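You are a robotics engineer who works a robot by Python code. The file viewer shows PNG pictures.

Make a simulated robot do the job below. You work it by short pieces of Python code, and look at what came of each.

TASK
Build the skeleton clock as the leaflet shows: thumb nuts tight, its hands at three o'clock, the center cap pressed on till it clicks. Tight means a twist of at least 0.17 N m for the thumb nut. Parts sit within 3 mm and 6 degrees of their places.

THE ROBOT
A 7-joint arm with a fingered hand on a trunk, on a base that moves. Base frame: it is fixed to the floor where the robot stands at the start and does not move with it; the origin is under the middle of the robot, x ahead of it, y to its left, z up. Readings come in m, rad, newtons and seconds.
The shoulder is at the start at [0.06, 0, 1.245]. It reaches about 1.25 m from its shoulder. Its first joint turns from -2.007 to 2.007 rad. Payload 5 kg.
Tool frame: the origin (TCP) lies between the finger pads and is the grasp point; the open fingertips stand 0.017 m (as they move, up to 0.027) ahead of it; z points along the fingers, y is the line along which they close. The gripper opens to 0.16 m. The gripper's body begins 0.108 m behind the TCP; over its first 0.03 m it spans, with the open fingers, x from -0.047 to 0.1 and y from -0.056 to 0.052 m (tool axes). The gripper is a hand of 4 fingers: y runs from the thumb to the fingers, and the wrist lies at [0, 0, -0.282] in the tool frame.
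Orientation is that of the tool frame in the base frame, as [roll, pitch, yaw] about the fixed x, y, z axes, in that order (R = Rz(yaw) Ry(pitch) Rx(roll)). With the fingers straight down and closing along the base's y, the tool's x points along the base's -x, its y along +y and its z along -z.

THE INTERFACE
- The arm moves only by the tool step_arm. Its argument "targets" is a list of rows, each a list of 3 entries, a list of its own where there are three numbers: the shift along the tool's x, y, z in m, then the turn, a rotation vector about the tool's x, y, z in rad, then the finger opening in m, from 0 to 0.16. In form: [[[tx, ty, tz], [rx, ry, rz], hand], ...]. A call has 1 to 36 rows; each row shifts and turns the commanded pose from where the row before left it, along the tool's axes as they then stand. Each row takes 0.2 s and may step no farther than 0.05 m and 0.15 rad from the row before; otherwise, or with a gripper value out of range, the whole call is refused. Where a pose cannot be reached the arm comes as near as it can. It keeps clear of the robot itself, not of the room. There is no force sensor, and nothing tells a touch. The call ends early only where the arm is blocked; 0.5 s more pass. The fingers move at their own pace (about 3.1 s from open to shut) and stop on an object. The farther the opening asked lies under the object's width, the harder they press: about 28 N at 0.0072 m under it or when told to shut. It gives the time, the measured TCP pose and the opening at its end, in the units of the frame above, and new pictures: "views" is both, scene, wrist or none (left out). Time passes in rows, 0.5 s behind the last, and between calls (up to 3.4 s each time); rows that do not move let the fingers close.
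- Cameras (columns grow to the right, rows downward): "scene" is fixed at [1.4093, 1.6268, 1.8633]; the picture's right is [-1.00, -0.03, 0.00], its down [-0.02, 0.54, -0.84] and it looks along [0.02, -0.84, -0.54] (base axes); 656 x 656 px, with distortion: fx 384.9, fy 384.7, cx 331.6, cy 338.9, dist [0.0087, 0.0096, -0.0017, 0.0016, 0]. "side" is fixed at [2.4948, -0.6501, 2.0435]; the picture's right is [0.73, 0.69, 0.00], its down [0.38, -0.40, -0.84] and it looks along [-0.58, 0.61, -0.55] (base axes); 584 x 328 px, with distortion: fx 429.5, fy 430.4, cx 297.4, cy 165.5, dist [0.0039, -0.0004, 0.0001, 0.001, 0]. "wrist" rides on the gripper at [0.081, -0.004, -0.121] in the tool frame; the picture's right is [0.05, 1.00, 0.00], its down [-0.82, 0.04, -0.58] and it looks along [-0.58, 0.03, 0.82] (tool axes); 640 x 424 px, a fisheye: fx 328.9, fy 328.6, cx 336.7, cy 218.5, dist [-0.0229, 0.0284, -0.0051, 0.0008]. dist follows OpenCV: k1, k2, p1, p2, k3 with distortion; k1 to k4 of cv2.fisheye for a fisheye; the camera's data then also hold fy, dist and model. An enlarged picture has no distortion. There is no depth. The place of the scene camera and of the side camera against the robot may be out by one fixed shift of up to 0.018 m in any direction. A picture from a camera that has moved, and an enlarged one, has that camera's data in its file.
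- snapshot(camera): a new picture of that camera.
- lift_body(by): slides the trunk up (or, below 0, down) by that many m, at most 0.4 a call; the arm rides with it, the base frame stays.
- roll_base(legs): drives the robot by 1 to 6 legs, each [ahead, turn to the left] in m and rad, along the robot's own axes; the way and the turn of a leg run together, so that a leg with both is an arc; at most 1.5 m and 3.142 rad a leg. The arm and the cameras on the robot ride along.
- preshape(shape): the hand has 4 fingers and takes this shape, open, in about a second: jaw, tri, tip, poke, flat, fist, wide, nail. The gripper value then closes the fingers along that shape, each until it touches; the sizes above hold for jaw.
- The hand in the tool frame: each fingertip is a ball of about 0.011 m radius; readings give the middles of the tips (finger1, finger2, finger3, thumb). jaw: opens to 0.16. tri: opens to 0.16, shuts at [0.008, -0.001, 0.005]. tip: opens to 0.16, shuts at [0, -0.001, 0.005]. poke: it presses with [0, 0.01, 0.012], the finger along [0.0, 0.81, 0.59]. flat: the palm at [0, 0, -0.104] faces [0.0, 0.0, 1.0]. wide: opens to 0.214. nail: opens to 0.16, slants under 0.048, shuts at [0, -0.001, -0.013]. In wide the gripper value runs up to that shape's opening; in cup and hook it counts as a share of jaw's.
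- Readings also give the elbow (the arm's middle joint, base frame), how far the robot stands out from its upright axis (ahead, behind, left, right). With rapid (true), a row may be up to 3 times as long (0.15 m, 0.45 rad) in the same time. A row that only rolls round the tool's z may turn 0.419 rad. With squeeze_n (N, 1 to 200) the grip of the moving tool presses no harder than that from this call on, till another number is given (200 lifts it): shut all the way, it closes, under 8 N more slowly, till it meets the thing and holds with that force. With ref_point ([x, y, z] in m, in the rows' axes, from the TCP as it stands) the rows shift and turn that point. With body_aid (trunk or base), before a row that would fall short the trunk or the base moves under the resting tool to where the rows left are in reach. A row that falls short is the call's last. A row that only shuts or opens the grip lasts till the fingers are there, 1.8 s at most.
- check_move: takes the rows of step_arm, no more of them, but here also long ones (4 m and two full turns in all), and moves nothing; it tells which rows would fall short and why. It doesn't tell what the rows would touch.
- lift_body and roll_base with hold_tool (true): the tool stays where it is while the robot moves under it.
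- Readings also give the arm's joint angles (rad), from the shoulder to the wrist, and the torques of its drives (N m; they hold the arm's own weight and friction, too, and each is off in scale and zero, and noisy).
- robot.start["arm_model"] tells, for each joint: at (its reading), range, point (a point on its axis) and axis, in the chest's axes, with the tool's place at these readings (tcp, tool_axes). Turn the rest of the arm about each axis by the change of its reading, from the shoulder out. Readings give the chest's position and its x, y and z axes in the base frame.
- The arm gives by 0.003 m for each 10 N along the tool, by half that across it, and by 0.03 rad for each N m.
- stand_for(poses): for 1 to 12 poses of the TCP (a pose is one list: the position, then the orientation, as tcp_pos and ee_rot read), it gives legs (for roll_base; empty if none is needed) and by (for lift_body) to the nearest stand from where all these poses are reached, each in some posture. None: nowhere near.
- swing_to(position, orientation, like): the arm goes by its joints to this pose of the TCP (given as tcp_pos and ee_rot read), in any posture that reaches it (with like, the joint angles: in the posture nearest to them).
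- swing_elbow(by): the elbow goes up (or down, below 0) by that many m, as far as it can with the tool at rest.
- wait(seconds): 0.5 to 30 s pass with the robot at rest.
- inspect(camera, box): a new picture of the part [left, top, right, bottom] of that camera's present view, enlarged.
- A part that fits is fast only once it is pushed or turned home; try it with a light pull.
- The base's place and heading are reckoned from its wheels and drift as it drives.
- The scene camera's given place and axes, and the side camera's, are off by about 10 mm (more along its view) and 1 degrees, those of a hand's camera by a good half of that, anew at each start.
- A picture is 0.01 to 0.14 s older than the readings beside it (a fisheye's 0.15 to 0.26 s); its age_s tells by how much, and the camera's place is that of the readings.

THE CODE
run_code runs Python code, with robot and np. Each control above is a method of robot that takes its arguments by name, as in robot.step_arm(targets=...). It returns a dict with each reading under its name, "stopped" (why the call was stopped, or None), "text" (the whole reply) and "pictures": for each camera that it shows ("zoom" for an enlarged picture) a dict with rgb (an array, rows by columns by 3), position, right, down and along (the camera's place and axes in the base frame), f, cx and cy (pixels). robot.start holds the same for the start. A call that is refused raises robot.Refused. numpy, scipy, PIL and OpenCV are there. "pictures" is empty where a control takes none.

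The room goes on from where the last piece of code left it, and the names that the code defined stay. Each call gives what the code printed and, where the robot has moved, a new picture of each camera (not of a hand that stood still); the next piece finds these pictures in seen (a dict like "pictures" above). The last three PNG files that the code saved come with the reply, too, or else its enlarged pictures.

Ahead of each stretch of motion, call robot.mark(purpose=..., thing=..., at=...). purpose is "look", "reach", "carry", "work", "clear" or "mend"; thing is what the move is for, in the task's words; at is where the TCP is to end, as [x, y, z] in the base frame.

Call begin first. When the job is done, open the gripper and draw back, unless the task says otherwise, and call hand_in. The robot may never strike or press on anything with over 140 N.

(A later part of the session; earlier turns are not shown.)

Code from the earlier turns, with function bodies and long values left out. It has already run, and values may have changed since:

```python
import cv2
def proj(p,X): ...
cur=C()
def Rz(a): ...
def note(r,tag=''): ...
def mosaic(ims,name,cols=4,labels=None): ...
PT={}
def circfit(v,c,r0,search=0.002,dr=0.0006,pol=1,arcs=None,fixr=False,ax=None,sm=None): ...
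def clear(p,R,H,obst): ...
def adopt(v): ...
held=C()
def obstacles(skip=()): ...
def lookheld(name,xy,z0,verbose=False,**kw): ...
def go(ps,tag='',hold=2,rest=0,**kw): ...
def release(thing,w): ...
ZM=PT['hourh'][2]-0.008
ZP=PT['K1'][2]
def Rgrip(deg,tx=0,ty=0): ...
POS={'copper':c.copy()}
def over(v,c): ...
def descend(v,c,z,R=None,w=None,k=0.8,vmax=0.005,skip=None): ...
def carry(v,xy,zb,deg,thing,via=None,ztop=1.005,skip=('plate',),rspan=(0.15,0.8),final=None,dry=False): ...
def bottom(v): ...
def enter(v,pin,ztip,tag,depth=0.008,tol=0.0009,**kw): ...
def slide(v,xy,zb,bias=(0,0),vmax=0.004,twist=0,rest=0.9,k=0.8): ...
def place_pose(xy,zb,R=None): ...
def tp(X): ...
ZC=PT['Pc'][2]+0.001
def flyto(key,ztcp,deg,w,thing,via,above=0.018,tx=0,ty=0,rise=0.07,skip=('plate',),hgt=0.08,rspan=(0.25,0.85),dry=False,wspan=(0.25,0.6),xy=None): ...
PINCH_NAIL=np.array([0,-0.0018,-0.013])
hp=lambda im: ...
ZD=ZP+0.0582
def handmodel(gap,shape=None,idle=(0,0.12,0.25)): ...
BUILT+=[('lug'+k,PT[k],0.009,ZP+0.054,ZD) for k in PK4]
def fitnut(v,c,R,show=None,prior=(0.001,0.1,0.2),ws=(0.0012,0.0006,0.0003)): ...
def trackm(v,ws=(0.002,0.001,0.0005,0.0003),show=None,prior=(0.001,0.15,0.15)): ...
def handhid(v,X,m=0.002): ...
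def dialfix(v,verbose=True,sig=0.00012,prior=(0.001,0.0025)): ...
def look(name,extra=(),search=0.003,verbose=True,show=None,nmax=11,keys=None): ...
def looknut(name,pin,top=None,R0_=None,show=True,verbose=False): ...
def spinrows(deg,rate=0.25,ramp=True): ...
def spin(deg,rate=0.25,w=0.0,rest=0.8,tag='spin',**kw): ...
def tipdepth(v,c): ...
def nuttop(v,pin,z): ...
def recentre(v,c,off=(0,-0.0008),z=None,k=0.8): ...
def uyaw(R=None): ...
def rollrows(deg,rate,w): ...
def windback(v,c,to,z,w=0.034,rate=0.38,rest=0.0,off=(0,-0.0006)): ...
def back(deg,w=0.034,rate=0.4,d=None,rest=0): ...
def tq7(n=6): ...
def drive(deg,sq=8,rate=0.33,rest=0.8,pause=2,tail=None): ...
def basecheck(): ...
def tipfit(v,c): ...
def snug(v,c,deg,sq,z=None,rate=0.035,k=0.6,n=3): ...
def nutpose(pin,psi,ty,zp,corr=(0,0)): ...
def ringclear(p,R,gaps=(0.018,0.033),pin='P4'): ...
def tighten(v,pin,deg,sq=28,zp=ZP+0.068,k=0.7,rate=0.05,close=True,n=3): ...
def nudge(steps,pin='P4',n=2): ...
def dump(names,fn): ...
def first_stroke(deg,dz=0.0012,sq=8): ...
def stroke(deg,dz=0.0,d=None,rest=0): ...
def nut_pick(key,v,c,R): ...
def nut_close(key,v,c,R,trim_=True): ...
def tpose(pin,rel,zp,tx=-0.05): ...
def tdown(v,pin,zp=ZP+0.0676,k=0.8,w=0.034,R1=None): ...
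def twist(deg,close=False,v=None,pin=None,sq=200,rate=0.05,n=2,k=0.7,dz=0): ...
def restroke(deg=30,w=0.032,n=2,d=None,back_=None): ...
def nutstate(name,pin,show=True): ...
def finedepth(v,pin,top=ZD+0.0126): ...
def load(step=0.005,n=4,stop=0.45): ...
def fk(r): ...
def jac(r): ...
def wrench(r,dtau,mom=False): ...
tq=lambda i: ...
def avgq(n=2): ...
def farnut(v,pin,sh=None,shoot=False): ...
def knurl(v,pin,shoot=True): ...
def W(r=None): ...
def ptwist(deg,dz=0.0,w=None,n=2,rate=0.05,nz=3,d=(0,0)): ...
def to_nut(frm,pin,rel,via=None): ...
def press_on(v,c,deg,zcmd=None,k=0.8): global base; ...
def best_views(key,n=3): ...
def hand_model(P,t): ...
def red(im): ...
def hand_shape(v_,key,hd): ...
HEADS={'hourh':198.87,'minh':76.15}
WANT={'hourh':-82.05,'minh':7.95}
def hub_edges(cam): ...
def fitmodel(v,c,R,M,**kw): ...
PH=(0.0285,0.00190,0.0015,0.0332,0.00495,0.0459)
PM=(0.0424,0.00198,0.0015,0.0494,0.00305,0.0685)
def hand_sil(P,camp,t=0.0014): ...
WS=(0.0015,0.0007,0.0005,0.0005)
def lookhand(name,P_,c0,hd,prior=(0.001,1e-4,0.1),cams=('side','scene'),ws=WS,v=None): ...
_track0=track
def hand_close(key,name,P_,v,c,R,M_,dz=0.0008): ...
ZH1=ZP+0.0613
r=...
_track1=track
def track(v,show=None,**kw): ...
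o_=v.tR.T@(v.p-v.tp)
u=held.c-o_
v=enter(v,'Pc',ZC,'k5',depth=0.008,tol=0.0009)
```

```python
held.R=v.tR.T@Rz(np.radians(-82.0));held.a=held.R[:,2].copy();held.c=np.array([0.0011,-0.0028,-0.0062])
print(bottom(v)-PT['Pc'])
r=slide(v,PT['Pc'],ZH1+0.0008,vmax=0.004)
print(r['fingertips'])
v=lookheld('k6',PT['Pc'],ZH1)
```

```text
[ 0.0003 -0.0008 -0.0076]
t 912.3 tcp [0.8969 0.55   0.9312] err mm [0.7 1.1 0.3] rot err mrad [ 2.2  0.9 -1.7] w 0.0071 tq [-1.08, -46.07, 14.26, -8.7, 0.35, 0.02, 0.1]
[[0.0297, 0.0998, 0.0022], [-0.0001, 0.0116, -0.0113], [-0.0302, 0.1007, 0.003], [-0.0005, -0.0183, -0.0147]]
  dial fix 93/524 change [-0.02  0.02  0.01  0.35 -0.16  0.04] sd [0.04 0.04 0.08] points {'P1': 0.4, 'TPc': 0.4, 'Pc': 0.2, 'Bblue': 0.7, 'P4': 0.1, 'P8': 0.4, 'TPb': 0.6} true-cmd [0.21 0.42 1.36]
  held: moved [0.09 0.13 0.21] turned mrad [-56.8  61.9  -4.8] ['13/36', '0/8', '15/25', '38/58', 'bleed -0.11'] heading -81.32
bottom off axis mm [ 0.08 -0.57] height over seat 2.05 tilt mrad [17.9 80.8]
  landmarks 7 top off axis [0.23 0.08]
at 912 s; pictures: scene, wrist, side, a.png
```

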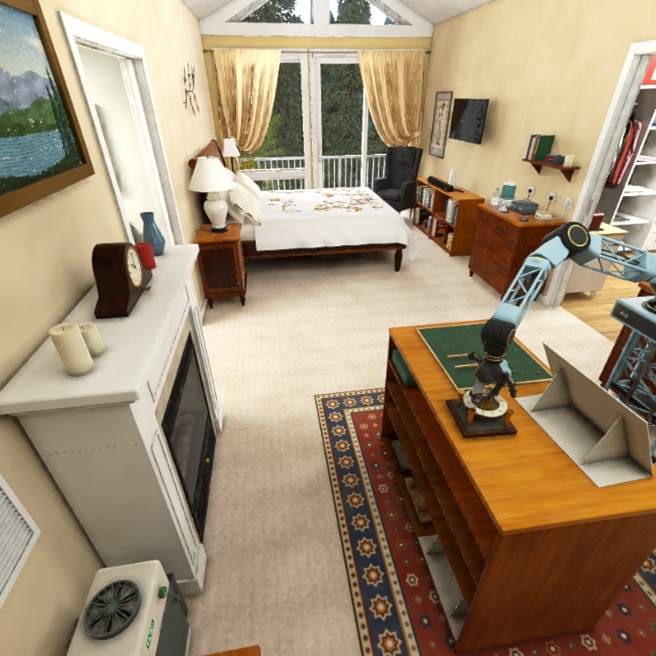

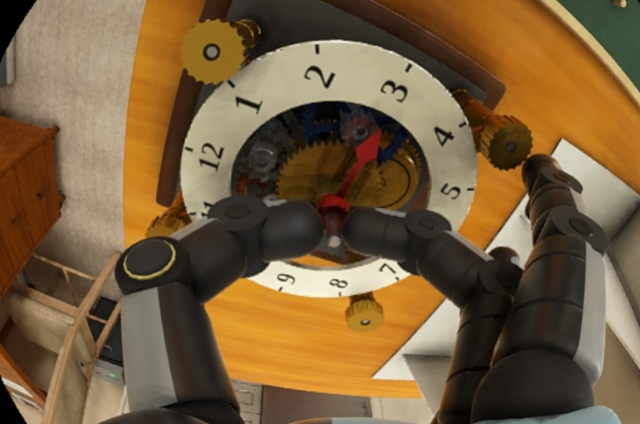

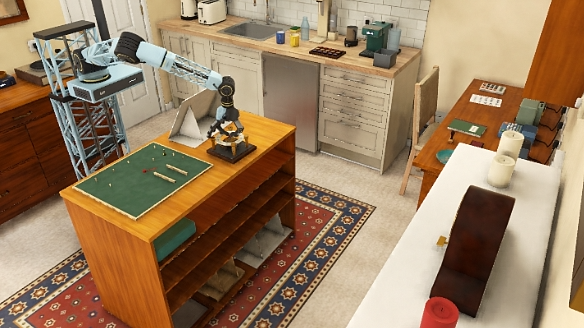

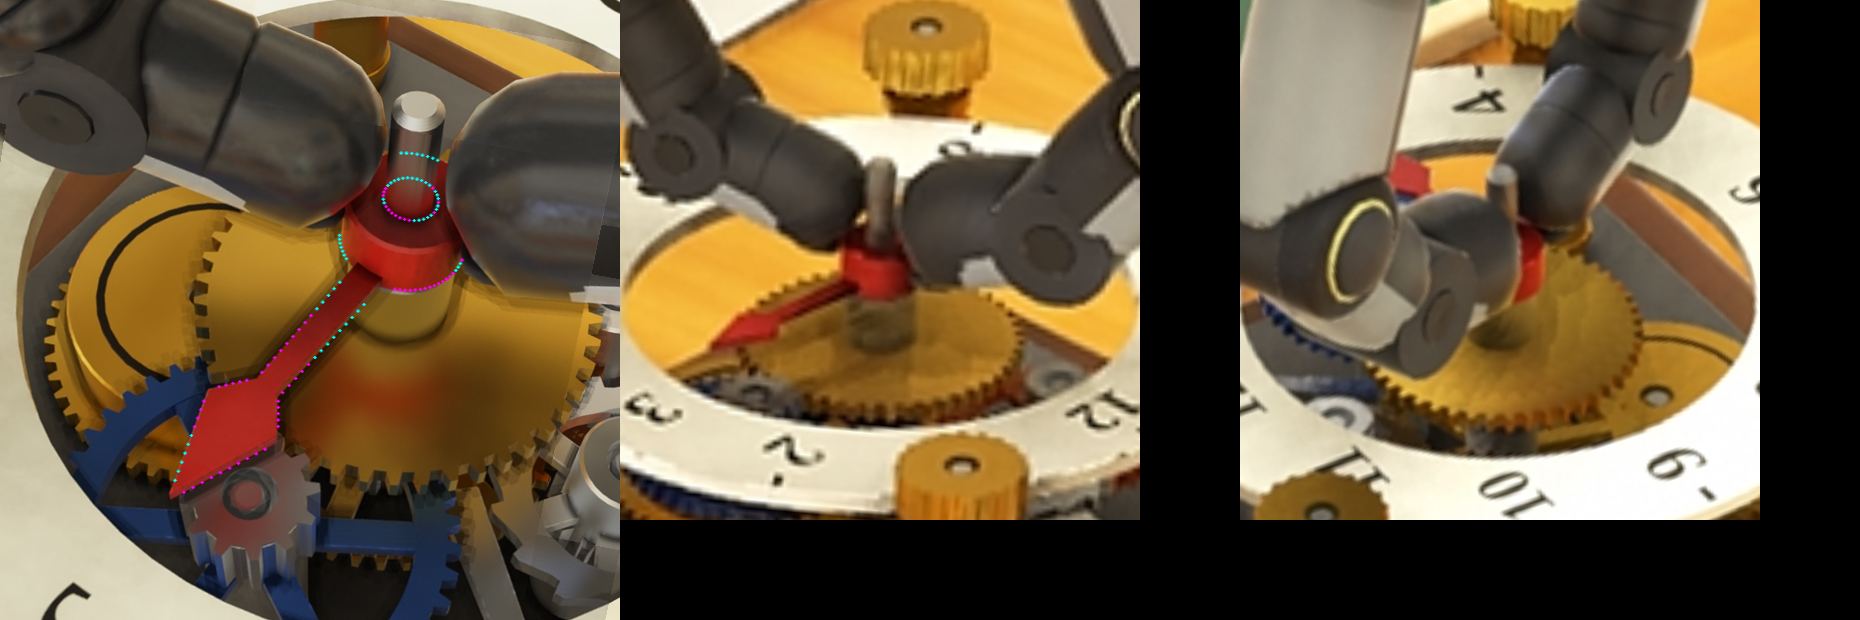

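```python
r=go([(cur.p-[0,0,0.0017],cur.R,0.0)],'seat',hold=0)
r=release('hour hand',0.027);held.P=None
c0=np.r_[PT['Pc'][:2],ZH1+0.008]
v,c,R,M_=lookhand('k7',PH,c0,-82)
```

```text
t 912.7 tcp [0.8964 0.5502 0.9313] err mm [0.2 1.3 2.1] rot err mrad [ 3.2 -0.9 -1.8] w 0.0072 tq [-0.81, -44.01, 12.15, -7.74, 0.25, 0.27, 0.1]
t 915.0 tcp [0.8959 0.5512 0.9297] err mm [-0.3  2.3  0.5] rot err mrad [ 0.5 -0.1 -0.7] w 0.0265 tq [-0.31, -47.06, 13.71, -8.9, 0.16, 0.39, 0.09]
  dial fix 120/506 change [-0.01  0.01  0.03  0.14 -0.02 -0.  ] sd [0.04 0.04 0.07] points {'P1': 0.1, 'TPc': 0.2, 'Pc': 0.2, 'Bblue': 0.5, 'TPb': 0.9, 'P4': 0.2, 'Bescape': 1.0, 'P8': 0.4} true-cmd [-0.15  0.16  0.59]
  hub seen at [-0.33  0.25  0.85] heading -82.84 tilt [ 0. -0.] ['5/36', '24/34', '19/25', '37/58', 'bleed -0.07'] landmarks 8 tcp over hub bottom 0.86
at 915 s; pictures: scene, wrist, side, a.png
```

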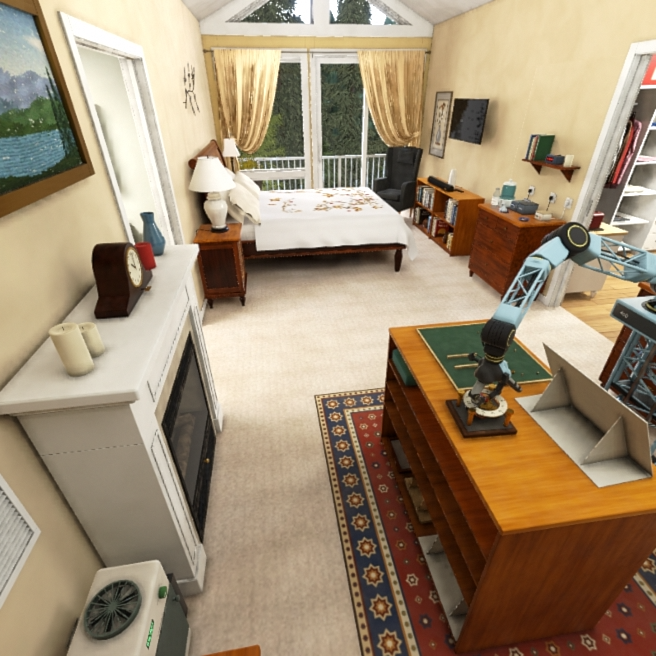

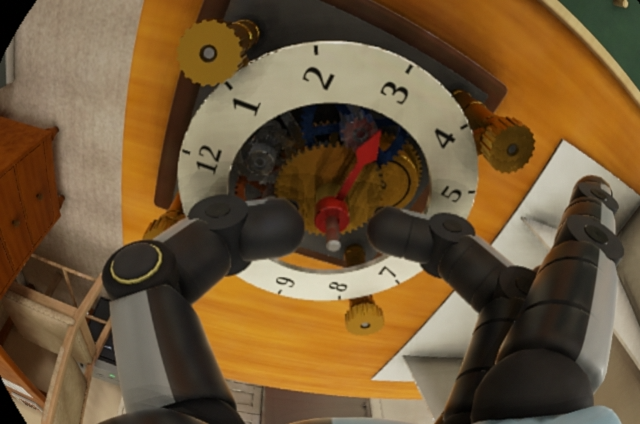

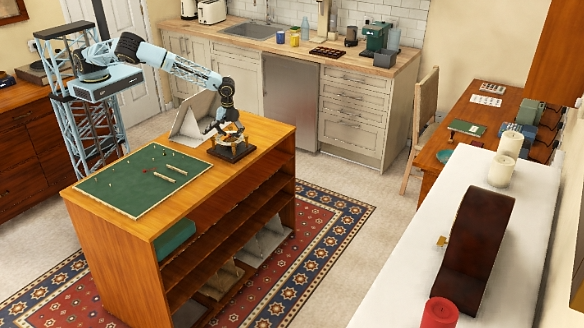

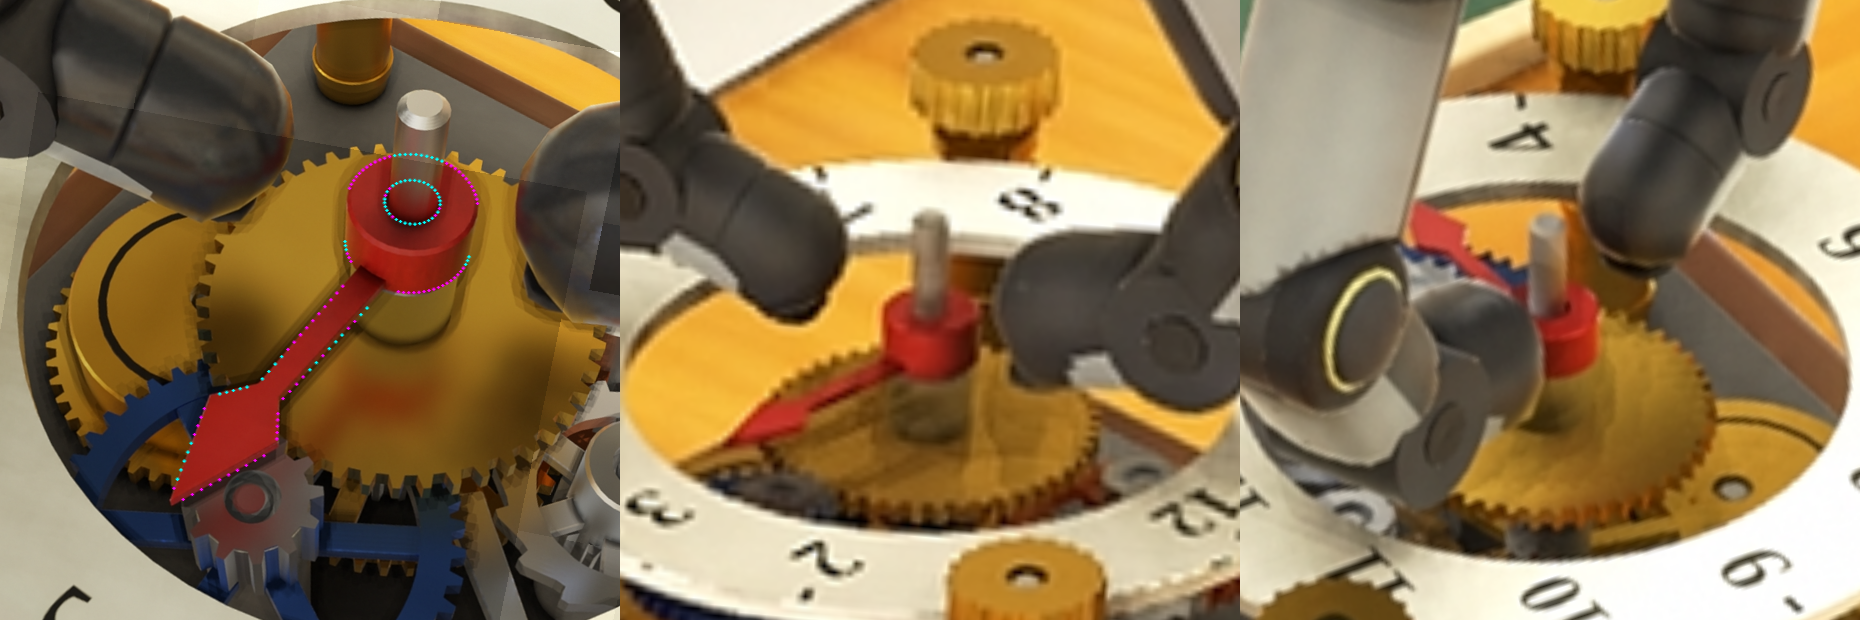

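```python
def polar_head(v,z,r0,r1,h0,fn,span=9):
    a=np.radians(h0+np.arange(-span,span,0.05));rr=np.linspace(r0,r1,14);X=np.r_[PT['Pc'][:2],z]+rr[:,None,None]*np.stack([np.cos(a),np.sin(a),0*a],-1)[None]
    m=fn(v.sample(X));return round(float(np.degrees((m*a).sum()/max(m.sum(),1e-9))),2),round(float(m.sum(1).mean()*0.05),1)
dark=lambda I:(I.mean(-1)<0.5*np.median(I.mean(-1)))
redm=lambda I:((I[...,0]-I[...,1])/(I[...,0]+I[...,1]+12)>0.42)
for hd in(-82,-52,-22,8):
    v.shoot(np.r_[PT['Pc'][:2]+0.072*np.array([np.cos(np.radians(hd)),np.sin(np.radians(hd))]),ZD],80);print('tick',polar_head(v,ZD,0.0715,0.0735,hd,dark,4))
print('pointer',polar_head(v,ZH1+0.0015,0.034,0.042,-82,redm,12))
ZH2=c[2];print('hour hub top',(ZH2-ZP)*1e3)
BUILT+=[('hourh',PT['Pc'].copy(),0.008,ZH1,ZH2)]+[('hourptr',PT['Pc']+Rz(np.radians(-82.5))@np.array([x,0,0]),0.004,ZH1,ZH1+0.0025) for x in np.arange(0.012,0.046,0.004)]
key='minh';out=[]
for deg in(55,60,65,70,76,82,-98,-104,-110):
    R_=Rgrip(deg,-0.06);g=np.r_[PT[key][:2]-(R_@PINCH_NAIL)[:2],ZM+0.0005];H=handmodel(0.026,'nail')[0];a=clear(g,R_,H,obstacles([key,'mat']))
    dp=deg+WANT[key]-HEADS[key];R2=Rgrip(dp,-0.06);g2=np.r_[PT['Pc'][:2]-(R2@PINCH_NAIL)[:2],ZH2+0.001];b=clear(g2,R2,H[54:],obstacles(['plate']))
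    out.append('%d:%.0f %s > %d:%.0f %s'%(deg,a[0]*1e3,a[1],dp,b[0]*1e3,b[1]))
print(' | '.join(out));mosaic([v.top(np.r_[PT['Pc'][:2],ZD+0.003],0.085,0.00022)],'a.png')
```

```text
tick (-81.85, 1.2)
tick (-52.18, 1.2)
tick (-22.5, 1.2)
tick (7.25, 1.3)
pointer (-83.31, 9.8)
hour hub top 70.14968848453395
55:-7 peg > -13:8 nutP11 | 60:2 peg > -8:15 nutP11 | 65:10 peg > -3:21 ring | 70:10 rail > 1:21 ring | 76:4 peg > 7:16 nutP8 | 82:-2 peg > 13:8 nutP8 | -98:-5 rail > -166:21 ring | -104:5 rail > -172:16 nutP4 | -110:12 rail > -178:7 nutP4
at 915 s; pictures: a.png
```

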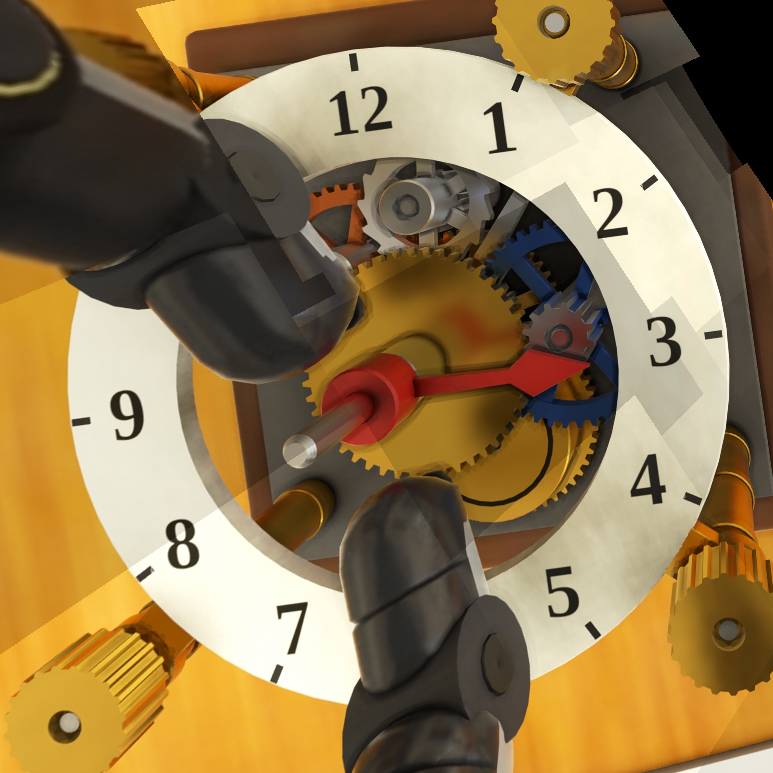

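```python
adopt(v)
r=flyto('minh',ZM,68,0.028,'minute hand',via=[[0.82,0.30,0.99]],above=0.022,tx=-0.06,rise=0.065,hgt=0.08,rspan=(0.2,0.8),skip=('plate','hourh','hourptr','Pc'))
v,c,R,M_=lookhand('m0',PM,PT['minh'],HEADS['minh']);over(v,c)
```

```text
rows 18 least clearance mm -0.5 nutP4 row 0 leaflet 72
every row is in reach
t 920.3 tcp [0.7552 0.124  0.8758] err mm [3.  1.6 1.9] rot err mrad [-3.5 -3.3 -0.2] w 0.0273 tq [-0.47, -38.43, 8.12, -6.71, 0.13, 0.39, 0.09]
[0.829, 0.922, 0.565, 1.901, -0.799, 0.63, -2.295]
  hub seen at [ 0.01  0.02 -0.43] heading 76.95 tilt [0. 0.] ['8/36', '32/34', '36/36', '38/58', 'bleed -0.18'] landmarks 1 tcp over hub bottom 23.49
part off the pinch (tool x,y) mm [1.15 1.48] pinch over top 22.38 balls (read) over top [27.7 27.9] tilt [-52.   19.8]
at 920 s; pictures: scene, wrist, side, a.png
```

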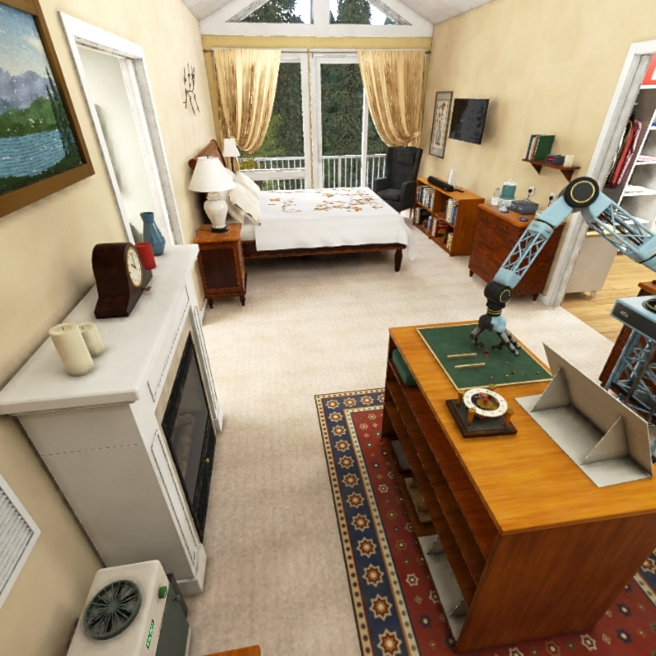

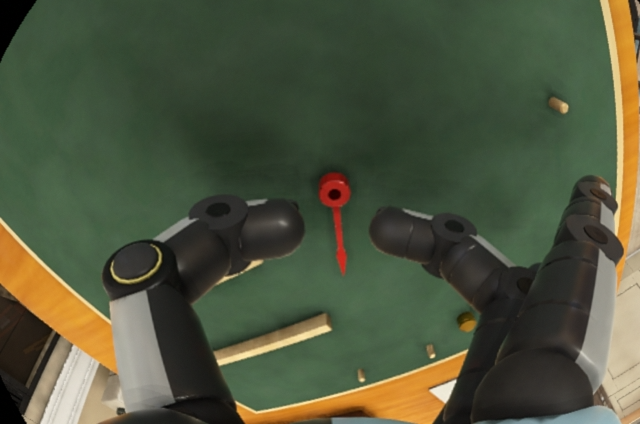

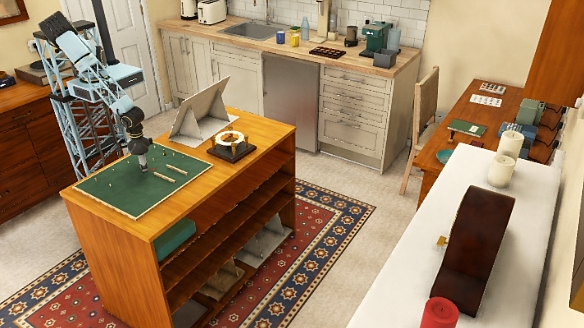

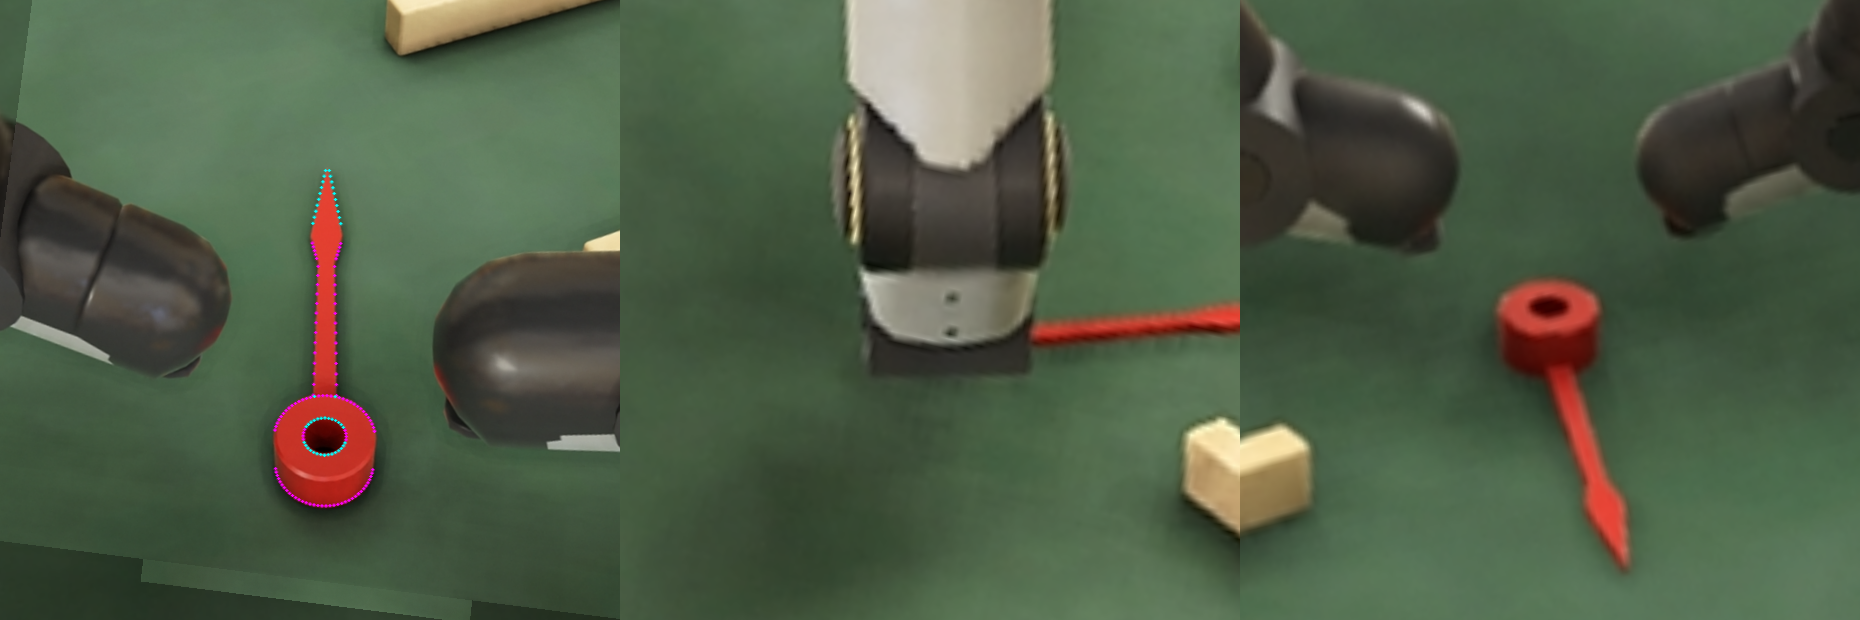

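```python
q=circfit(v,PT['minh'],0.003385,search=0.001,dr=0.0002);print(np.round((q['c']-PT['minh'])*1e3,2),q['r'],q['frac']);cb=q['c']
R0_=Rz(np.radians(76.3));M_=hand_sil(PM,R0_.T@(v.p-cb));ims=[]
for off,half in(([0,0,-0.004],0.013),([0.054,0,-0.007],0.016)):
    qv=v.virt(cb+R0_@off,half,760);im=qv['rgb'].copy()
    for u in proj(qv,M_[:,:3]@R0_.T+cb): cv2.circle(im,(int(u[0]*16),int(u[1]*16)),24,(0,255,255),-1,cv2.LINE_AA,4)
    ims.append(im)
mosaic(ims,'a.png',2)
```

```text
[0.01 0.   0.  ] 0.003357813332522901 1.0
at 920 s; pictures: a.png
```

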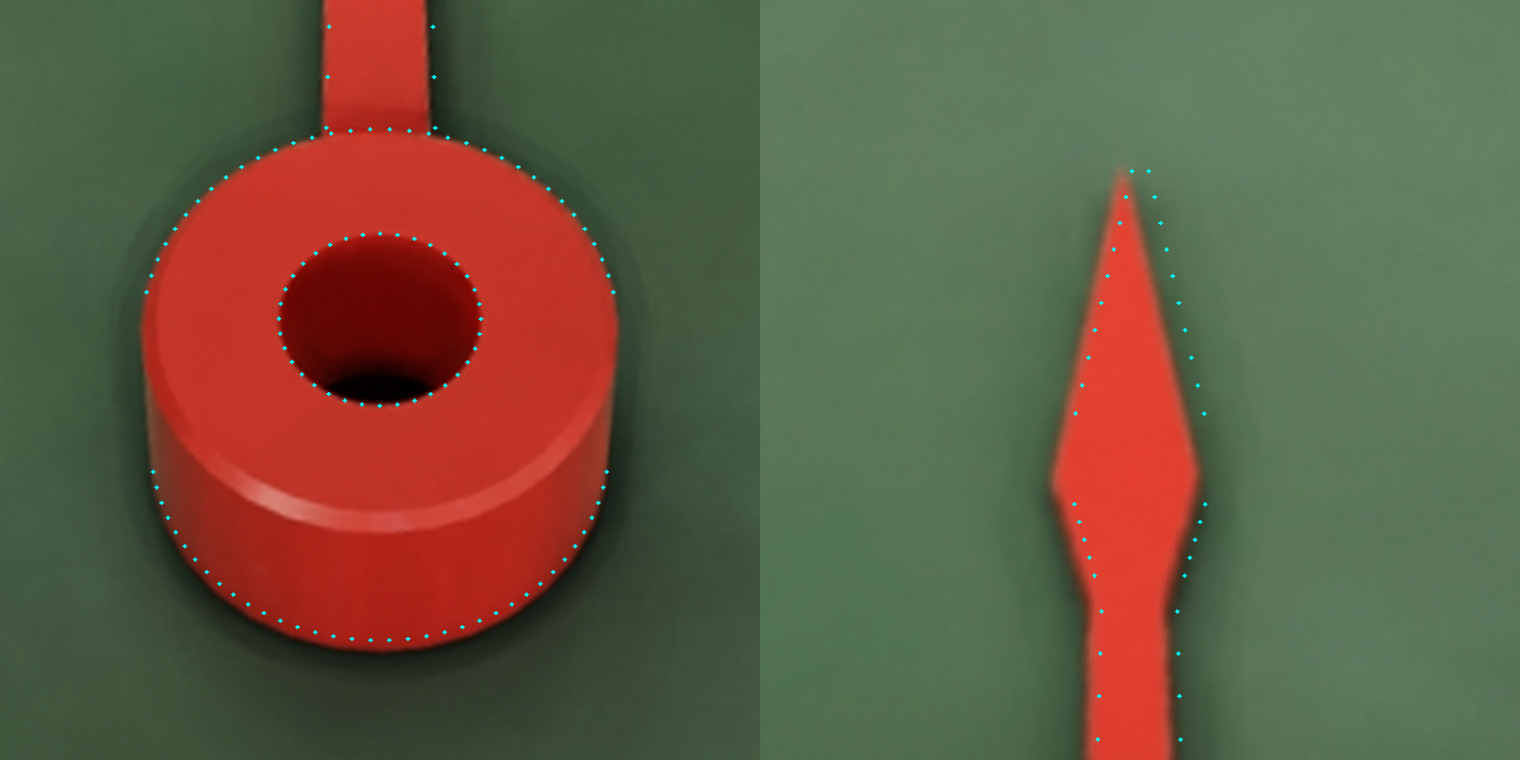

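```python
_hs3=hand_sil
def hand_sil(P,camp,t=0.0014):
    M_=_hs3(P,camp,t);M_[M_[:,6]==3,2]=-0.0086;M_[M_[:,6]==2,:2]*=0.992
    if camp[0]<0:
        a=np.degrees(np.arctan2(M_[:,1],M_[:,0]));M_=M_[~((M_[:,6]==2)&(np.abs(a)<20))&~((M_[:,6]==7)&(M_[:,0]<0.0135))]
    return M_
PM=(0.0415,0.00198,0.0015,0.0483,0.00300,0.0670)
R0_=Rz(np.radians(76.8))
for pr in((0.001,0.05,0.1),(0.001,1e-4,0.1)):
    c,R,info=fitmodel(v,cb,R0_,hand_sil(PM,R0_.T@(v.p-cb)),ws=WS,prior=pr);print(info,np.round((c-PT['minh'])*1e3,2),np.round(R[:2,2]*1e3),np.degrees(np.arctan2(R[1,0],R[0,0])))
if np.linalg.norm(c-cb)<0.0015:
    r=descend(v,c,c[2]-0.0013,w=0.026)
    v,c,R,M_=lookhand('m1',PM,c,76.8);over(v,c);print(v.read['fingertips'])
```

```text
['35/36', '26/26', '36/36', '55/56', 'bleed -0.14'] [ 0.1   0.38 -0.68] [ 1. -2.] 76.95452996133687
['36/36', '26/26', '36/36', '54/56', 'bleed -0.14'] [ 0.08  0.34 -0.6 ] [ 0. -0.] 76.9631147666952
t 923.3 tcp [0.752  0.1216 0.8499] err mm [-0.6 -1.1 -1.2] rot err mrad [-0.9  0.3 -0.4] w 0.0267 tq [-0.42, -38.81, 7.88, -6.23, 0.11, 0.38, 0.09]
  hub seen at [ 0.09  0.32 -0.36] heading 76.97 tilt [0. 0.] ['36/36', '25/25', '36/36', '47/56', 'bleed -0.15'] landmarks 1 tcp over hub bottom -0.55
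part off the pinch (tool x,y) mm [-1.01 -0.8 ] pinch over top -1.66 balls (read) over top [4.1 3.9] tilt [-51.7  19.8]
[[0.03, 0.125, -0.0149], [-0.0006, 0.024, -0.0113], [-0.0298, 0.1217, -0.0125], [-0.0003, -0.0259, -0.0139]]
at 923 s; pictures: scene, wrist, side, a.png
```

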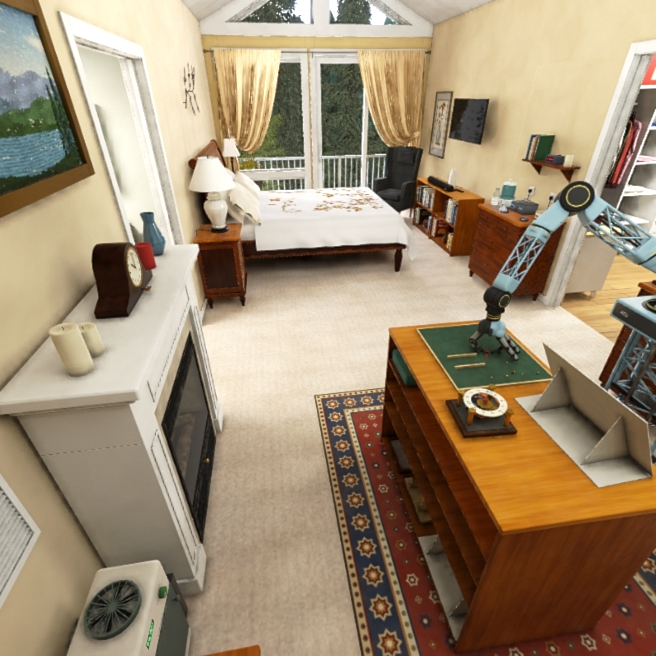

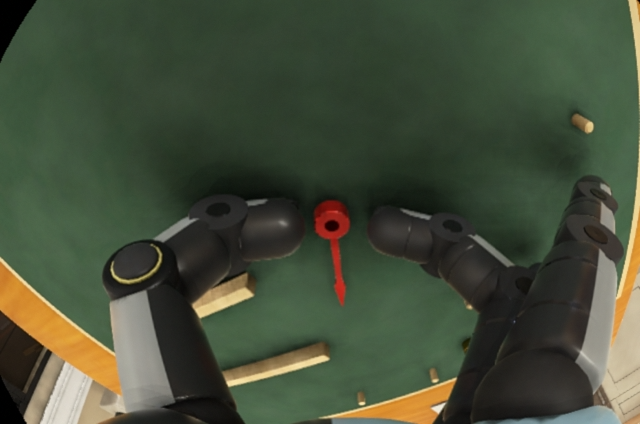

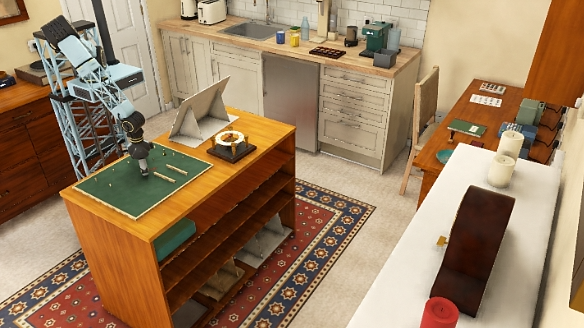

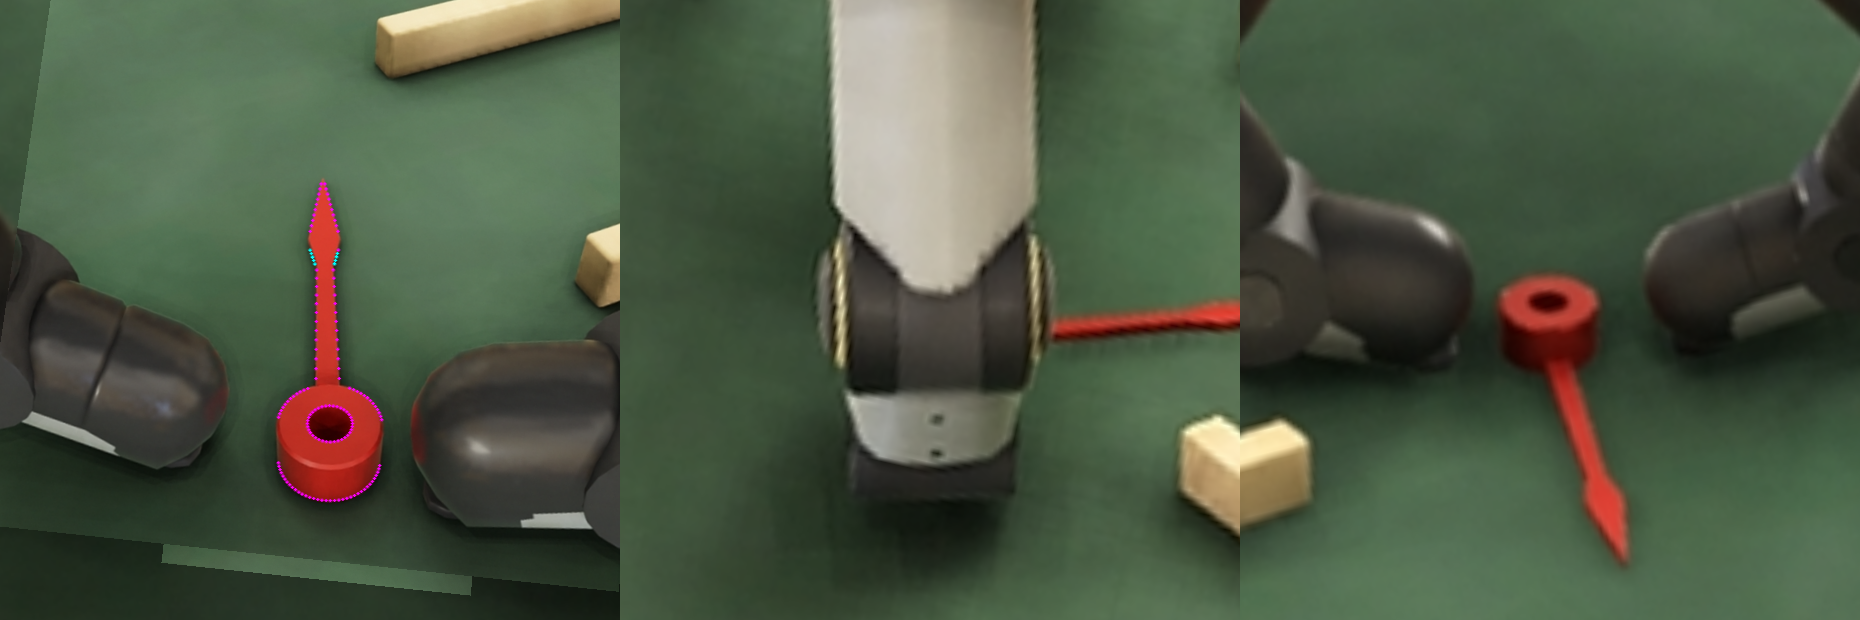

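```python
print(np.round(cur.p,4), np.round(c,4), cur.p[2]-ZM)
v=hand_close('minh','m2',PM,v,c,R,M_,dz=0.0002)
held.h=0.0087
print(held.c,held.a,held.h,held.head)
```

```text
[0.7526 0.1227 0.8511] [0.7544 0.1222 0.8589] -0.0007670705445940174
t 925.8 tcp [0.7511 0.1239 0.8518] err mm [-1.5  1.2  0.9] rot err mrad [ 1.4  5.9 -0.4] w 0.0086 tq [0.25, -37.13, 6.58, -6.83, -0.24, 0.16, 0.09]
[[0.0299, 0.1077, -0.0014], [0.0007, 0.013, -0.0114], [-0.0294, 0.105, -0.001], [-0.0001, -0.0185, -0.0136]]
  held: moved [-0.32  1.03 -0.43] turned mrad [  -0.4   -8.4 -155.9] ['29/29', '4/4', '30/30', '48/56', 'bleed -0.14'] heading 85.86
bottom off axis mm [-0.75  0.87] height over seat -0.52 tilt mrad [ -5.  -17.3]
  top in tool [-0.85 -2.79 -7.96]
[-0.0008 -0.0028 -0.008 ] [ 0.0183  0.0606 -0.998 ] 0.0087 7.95
at 926 s; pictures: scene, wrist, side, a.png
```

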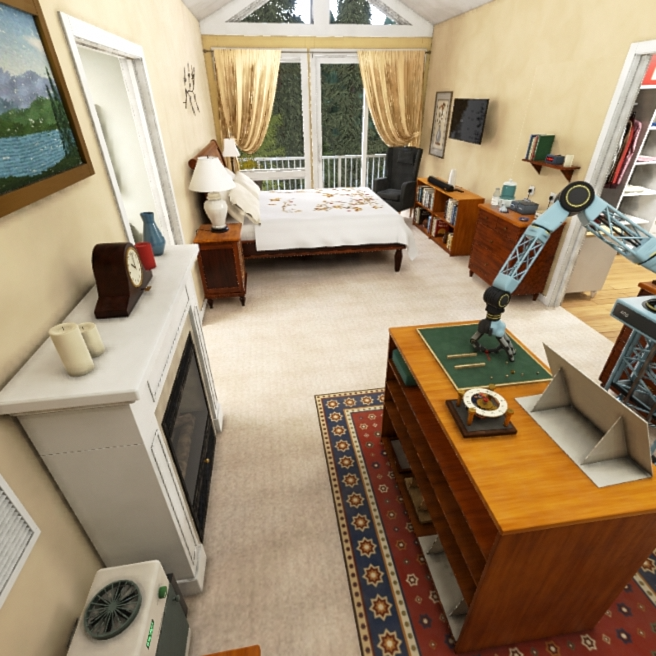

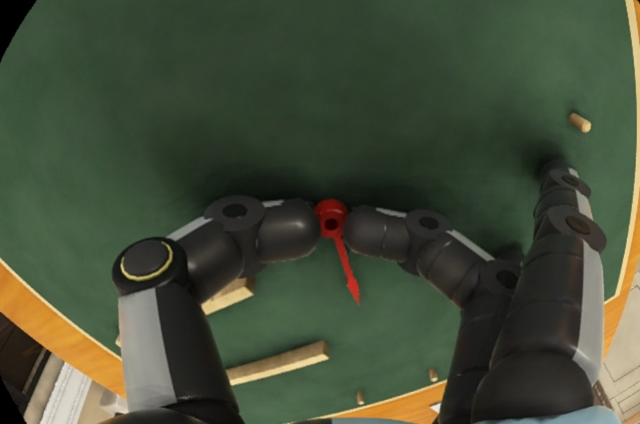

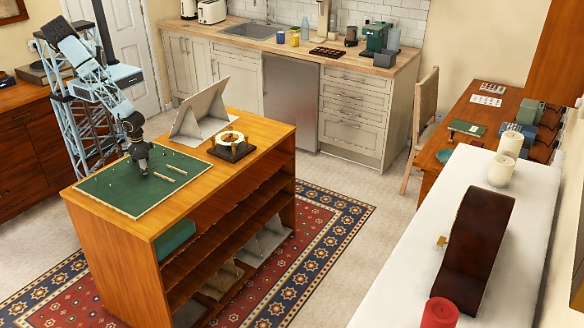

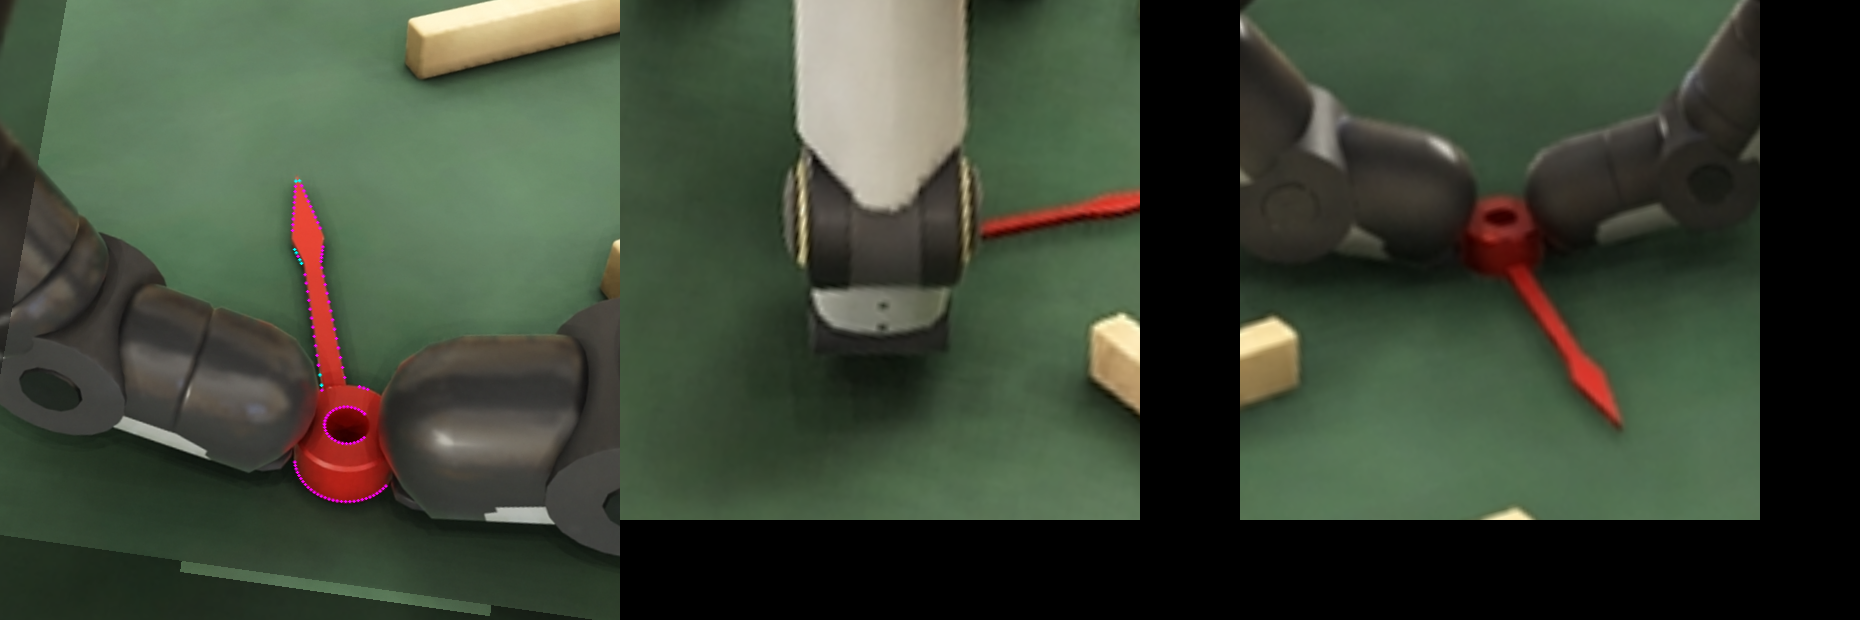

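```python
robot.mark(purpose='carry',thing='minute hand',at=[0.9,0.549,ZH2+0.001])
p=cur.p.copy()
r=go([(p+[0,0,0.003],cur.R,0.0),(p+[0,0,0.008],cur.R,0.0),(p+[0,0,0.015],cur.R,0.0),(p+[0,0,0.022],cur.R,0.0)],'lift',hold=0,rest=1.0)
v=lookheld('m3',POS['minh'],ZM)
print(r['fingertips'],held.c,held.a)
tg,Rt=place_pose(PT['Pc'],ZH2);print(tg,np.round(Rt,3), np.degrees(np.arctan2(-Rt[1,0],-Rt[0,0])))
```

```text
t 928.1 tcp [0.7516 0.1222 0.872 ] err mm [-1.  -0.5 -0.9] rot err mrad [ 1.4  0.5 -0.4] w 0.0051 tq [-0.36, -38.67, 8.38, -6.44, 0.11, 0.33, 0.08]
  held: moved [0.13 0.71 3.01] turned mrad [ 13.1  18.8 -77.9] ['28/29', '4/4', '31/31', '42/49', 'bleed -0.03'] heading 90.36
bottom off axis mm [ 0.07 -0.72] height over seat 16.65 tilt mrad [-17.2   1.1]
  landmarks 0 top off axis [-0.08 -0.71]
[[0.0301, 0.1015, 0.0026], [-0.0004, 0.0127, -0.0108], [-0.0299, 0.1013, 0.0016], [-0.0001, -0.0175, -0.0129]] [-0.0007 -0.0021 -0.005 ] [ 0.0047  0.0728 -0.9973]
[0.8994 0.552  0.9408] [[-0.968  0.249  0.014]
 [ 0.249  0.966  0.072]
 [ 0.005  0.073 -0.997]] -14.444725474915774
at 928 s; pictures: scene, wrist, side, a.png
```

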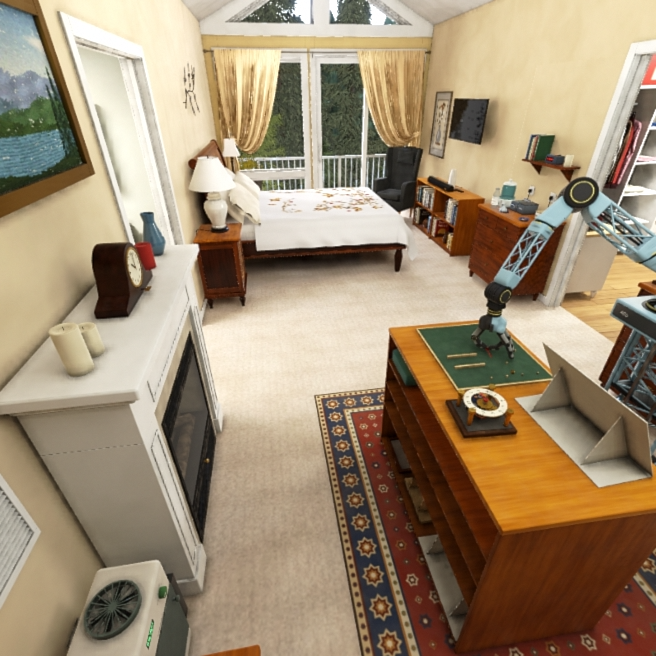

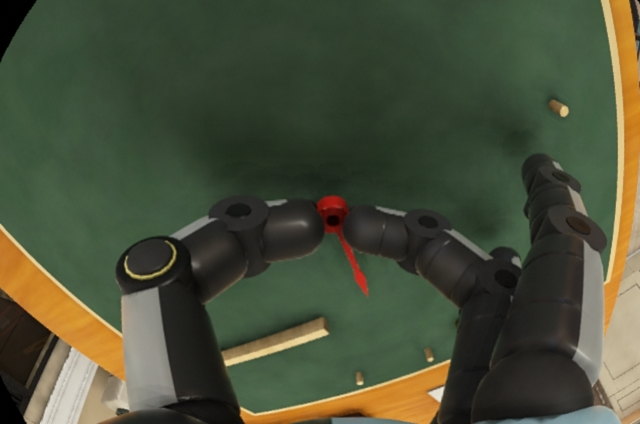

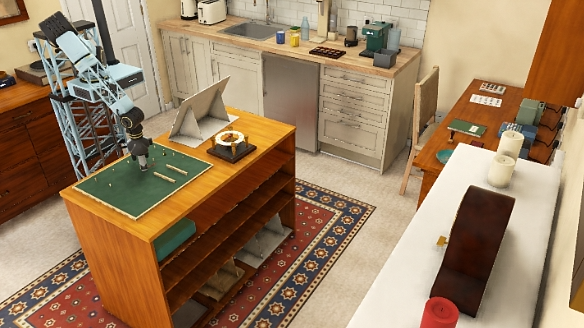

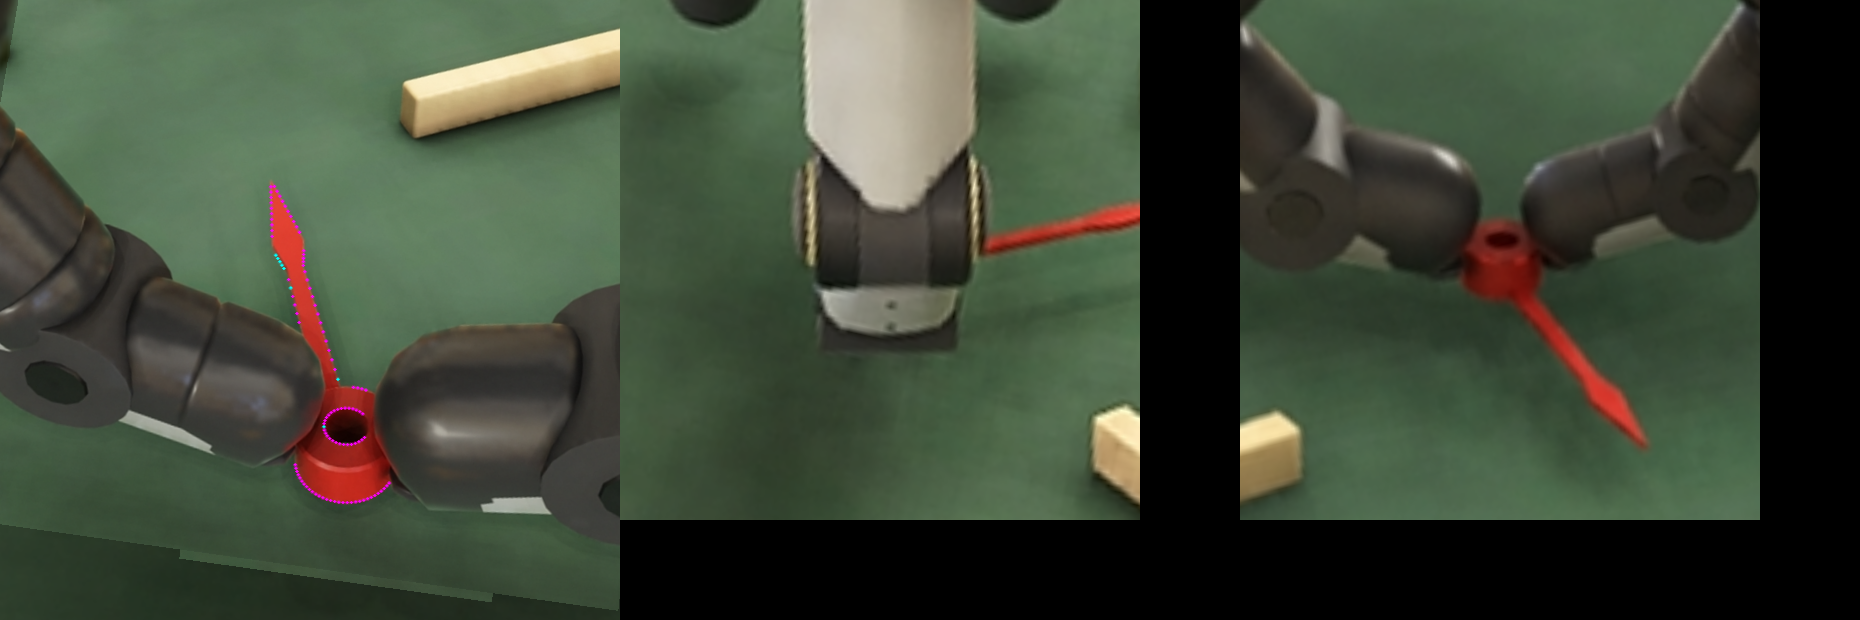

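```python
r=note(robot.wait(seconds=1.0),'wait');print(r['fingertips'])
v=lookheld('m4',POS['minh'],ZM)
print(held.c,held.a)
tg,Rt=place_pose(PT['Pc'],ZH2)
H=handmodel(0.008)[0]
print(clear(tg,Rt,H,obstacles(('plate',))))
for o in obstacles(('plate',)):
    d=clear(tg,Rt,H,[o])
    if d[0]<0.02: print(d)
c_=v.tp+v.tR@held.c
v.shoot(c_)
mosaic([v.virt(c_,0.025,800)],'b.png',1)
```

```text
[[0.0301, 0.1015, 0.0026], [-0.0004, 0.0127, -0.0108], [-0.0299, 0.1013, 0.0016], [-0.0001, -0.0175, -0.0129]]
  held: moved [ 0.03 -0.   -0.04] turned mrad [ 1.5 -0.7  0.1] ['29/29', '4/4', '31/31', '43/49', 'bleed -0.03'] heading 90.36
bottom off axis mm [ 0.09 -0.78] height over seat 16.6 tilt mrad [-18.9   1.1]
  landmarks 0 top off axis [-0.08 -0.77]
[-0.0007 -0.0021 -0.005 ] [ 0.0054  0.0744 -0.9972]
(np.float64(-0.00045631550908192646), 'Pc')
(np.float64(0.0174497280934708), 'P11')
(np.float64(-0.00045631550908192646), 'Pc')
(np.float64(0.013381352988912043), 'hourwheel')
(np.float64(0.01826192447207381), 'lugP11')
(np.float64(0.00884878223298741), 'nutP11')
(np.float64(0.004969978676539274), 'hourh')
(np.float64(0.009828227471225444), 'hourptr')
(np.float64(0.009817052749683928), 'hourptr')
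(np.float64(0.010137449093417092), 'hourptr')
(np.float64(0.010948092841477663), 'hourptr')
(np.float64(0.012176372312909913), 'hourptr')
(np.float64(0.013469091259121569), 'hourptr')
(np.float64(0.014816609284011241), 'hourptr')
(np.float64(0.016157703769742467), 'hourptr')
(np.float64(0.017533426965510766), 'hourptr')
at 929 s; pictures: scene, wrist, side, a.png, b.png
```

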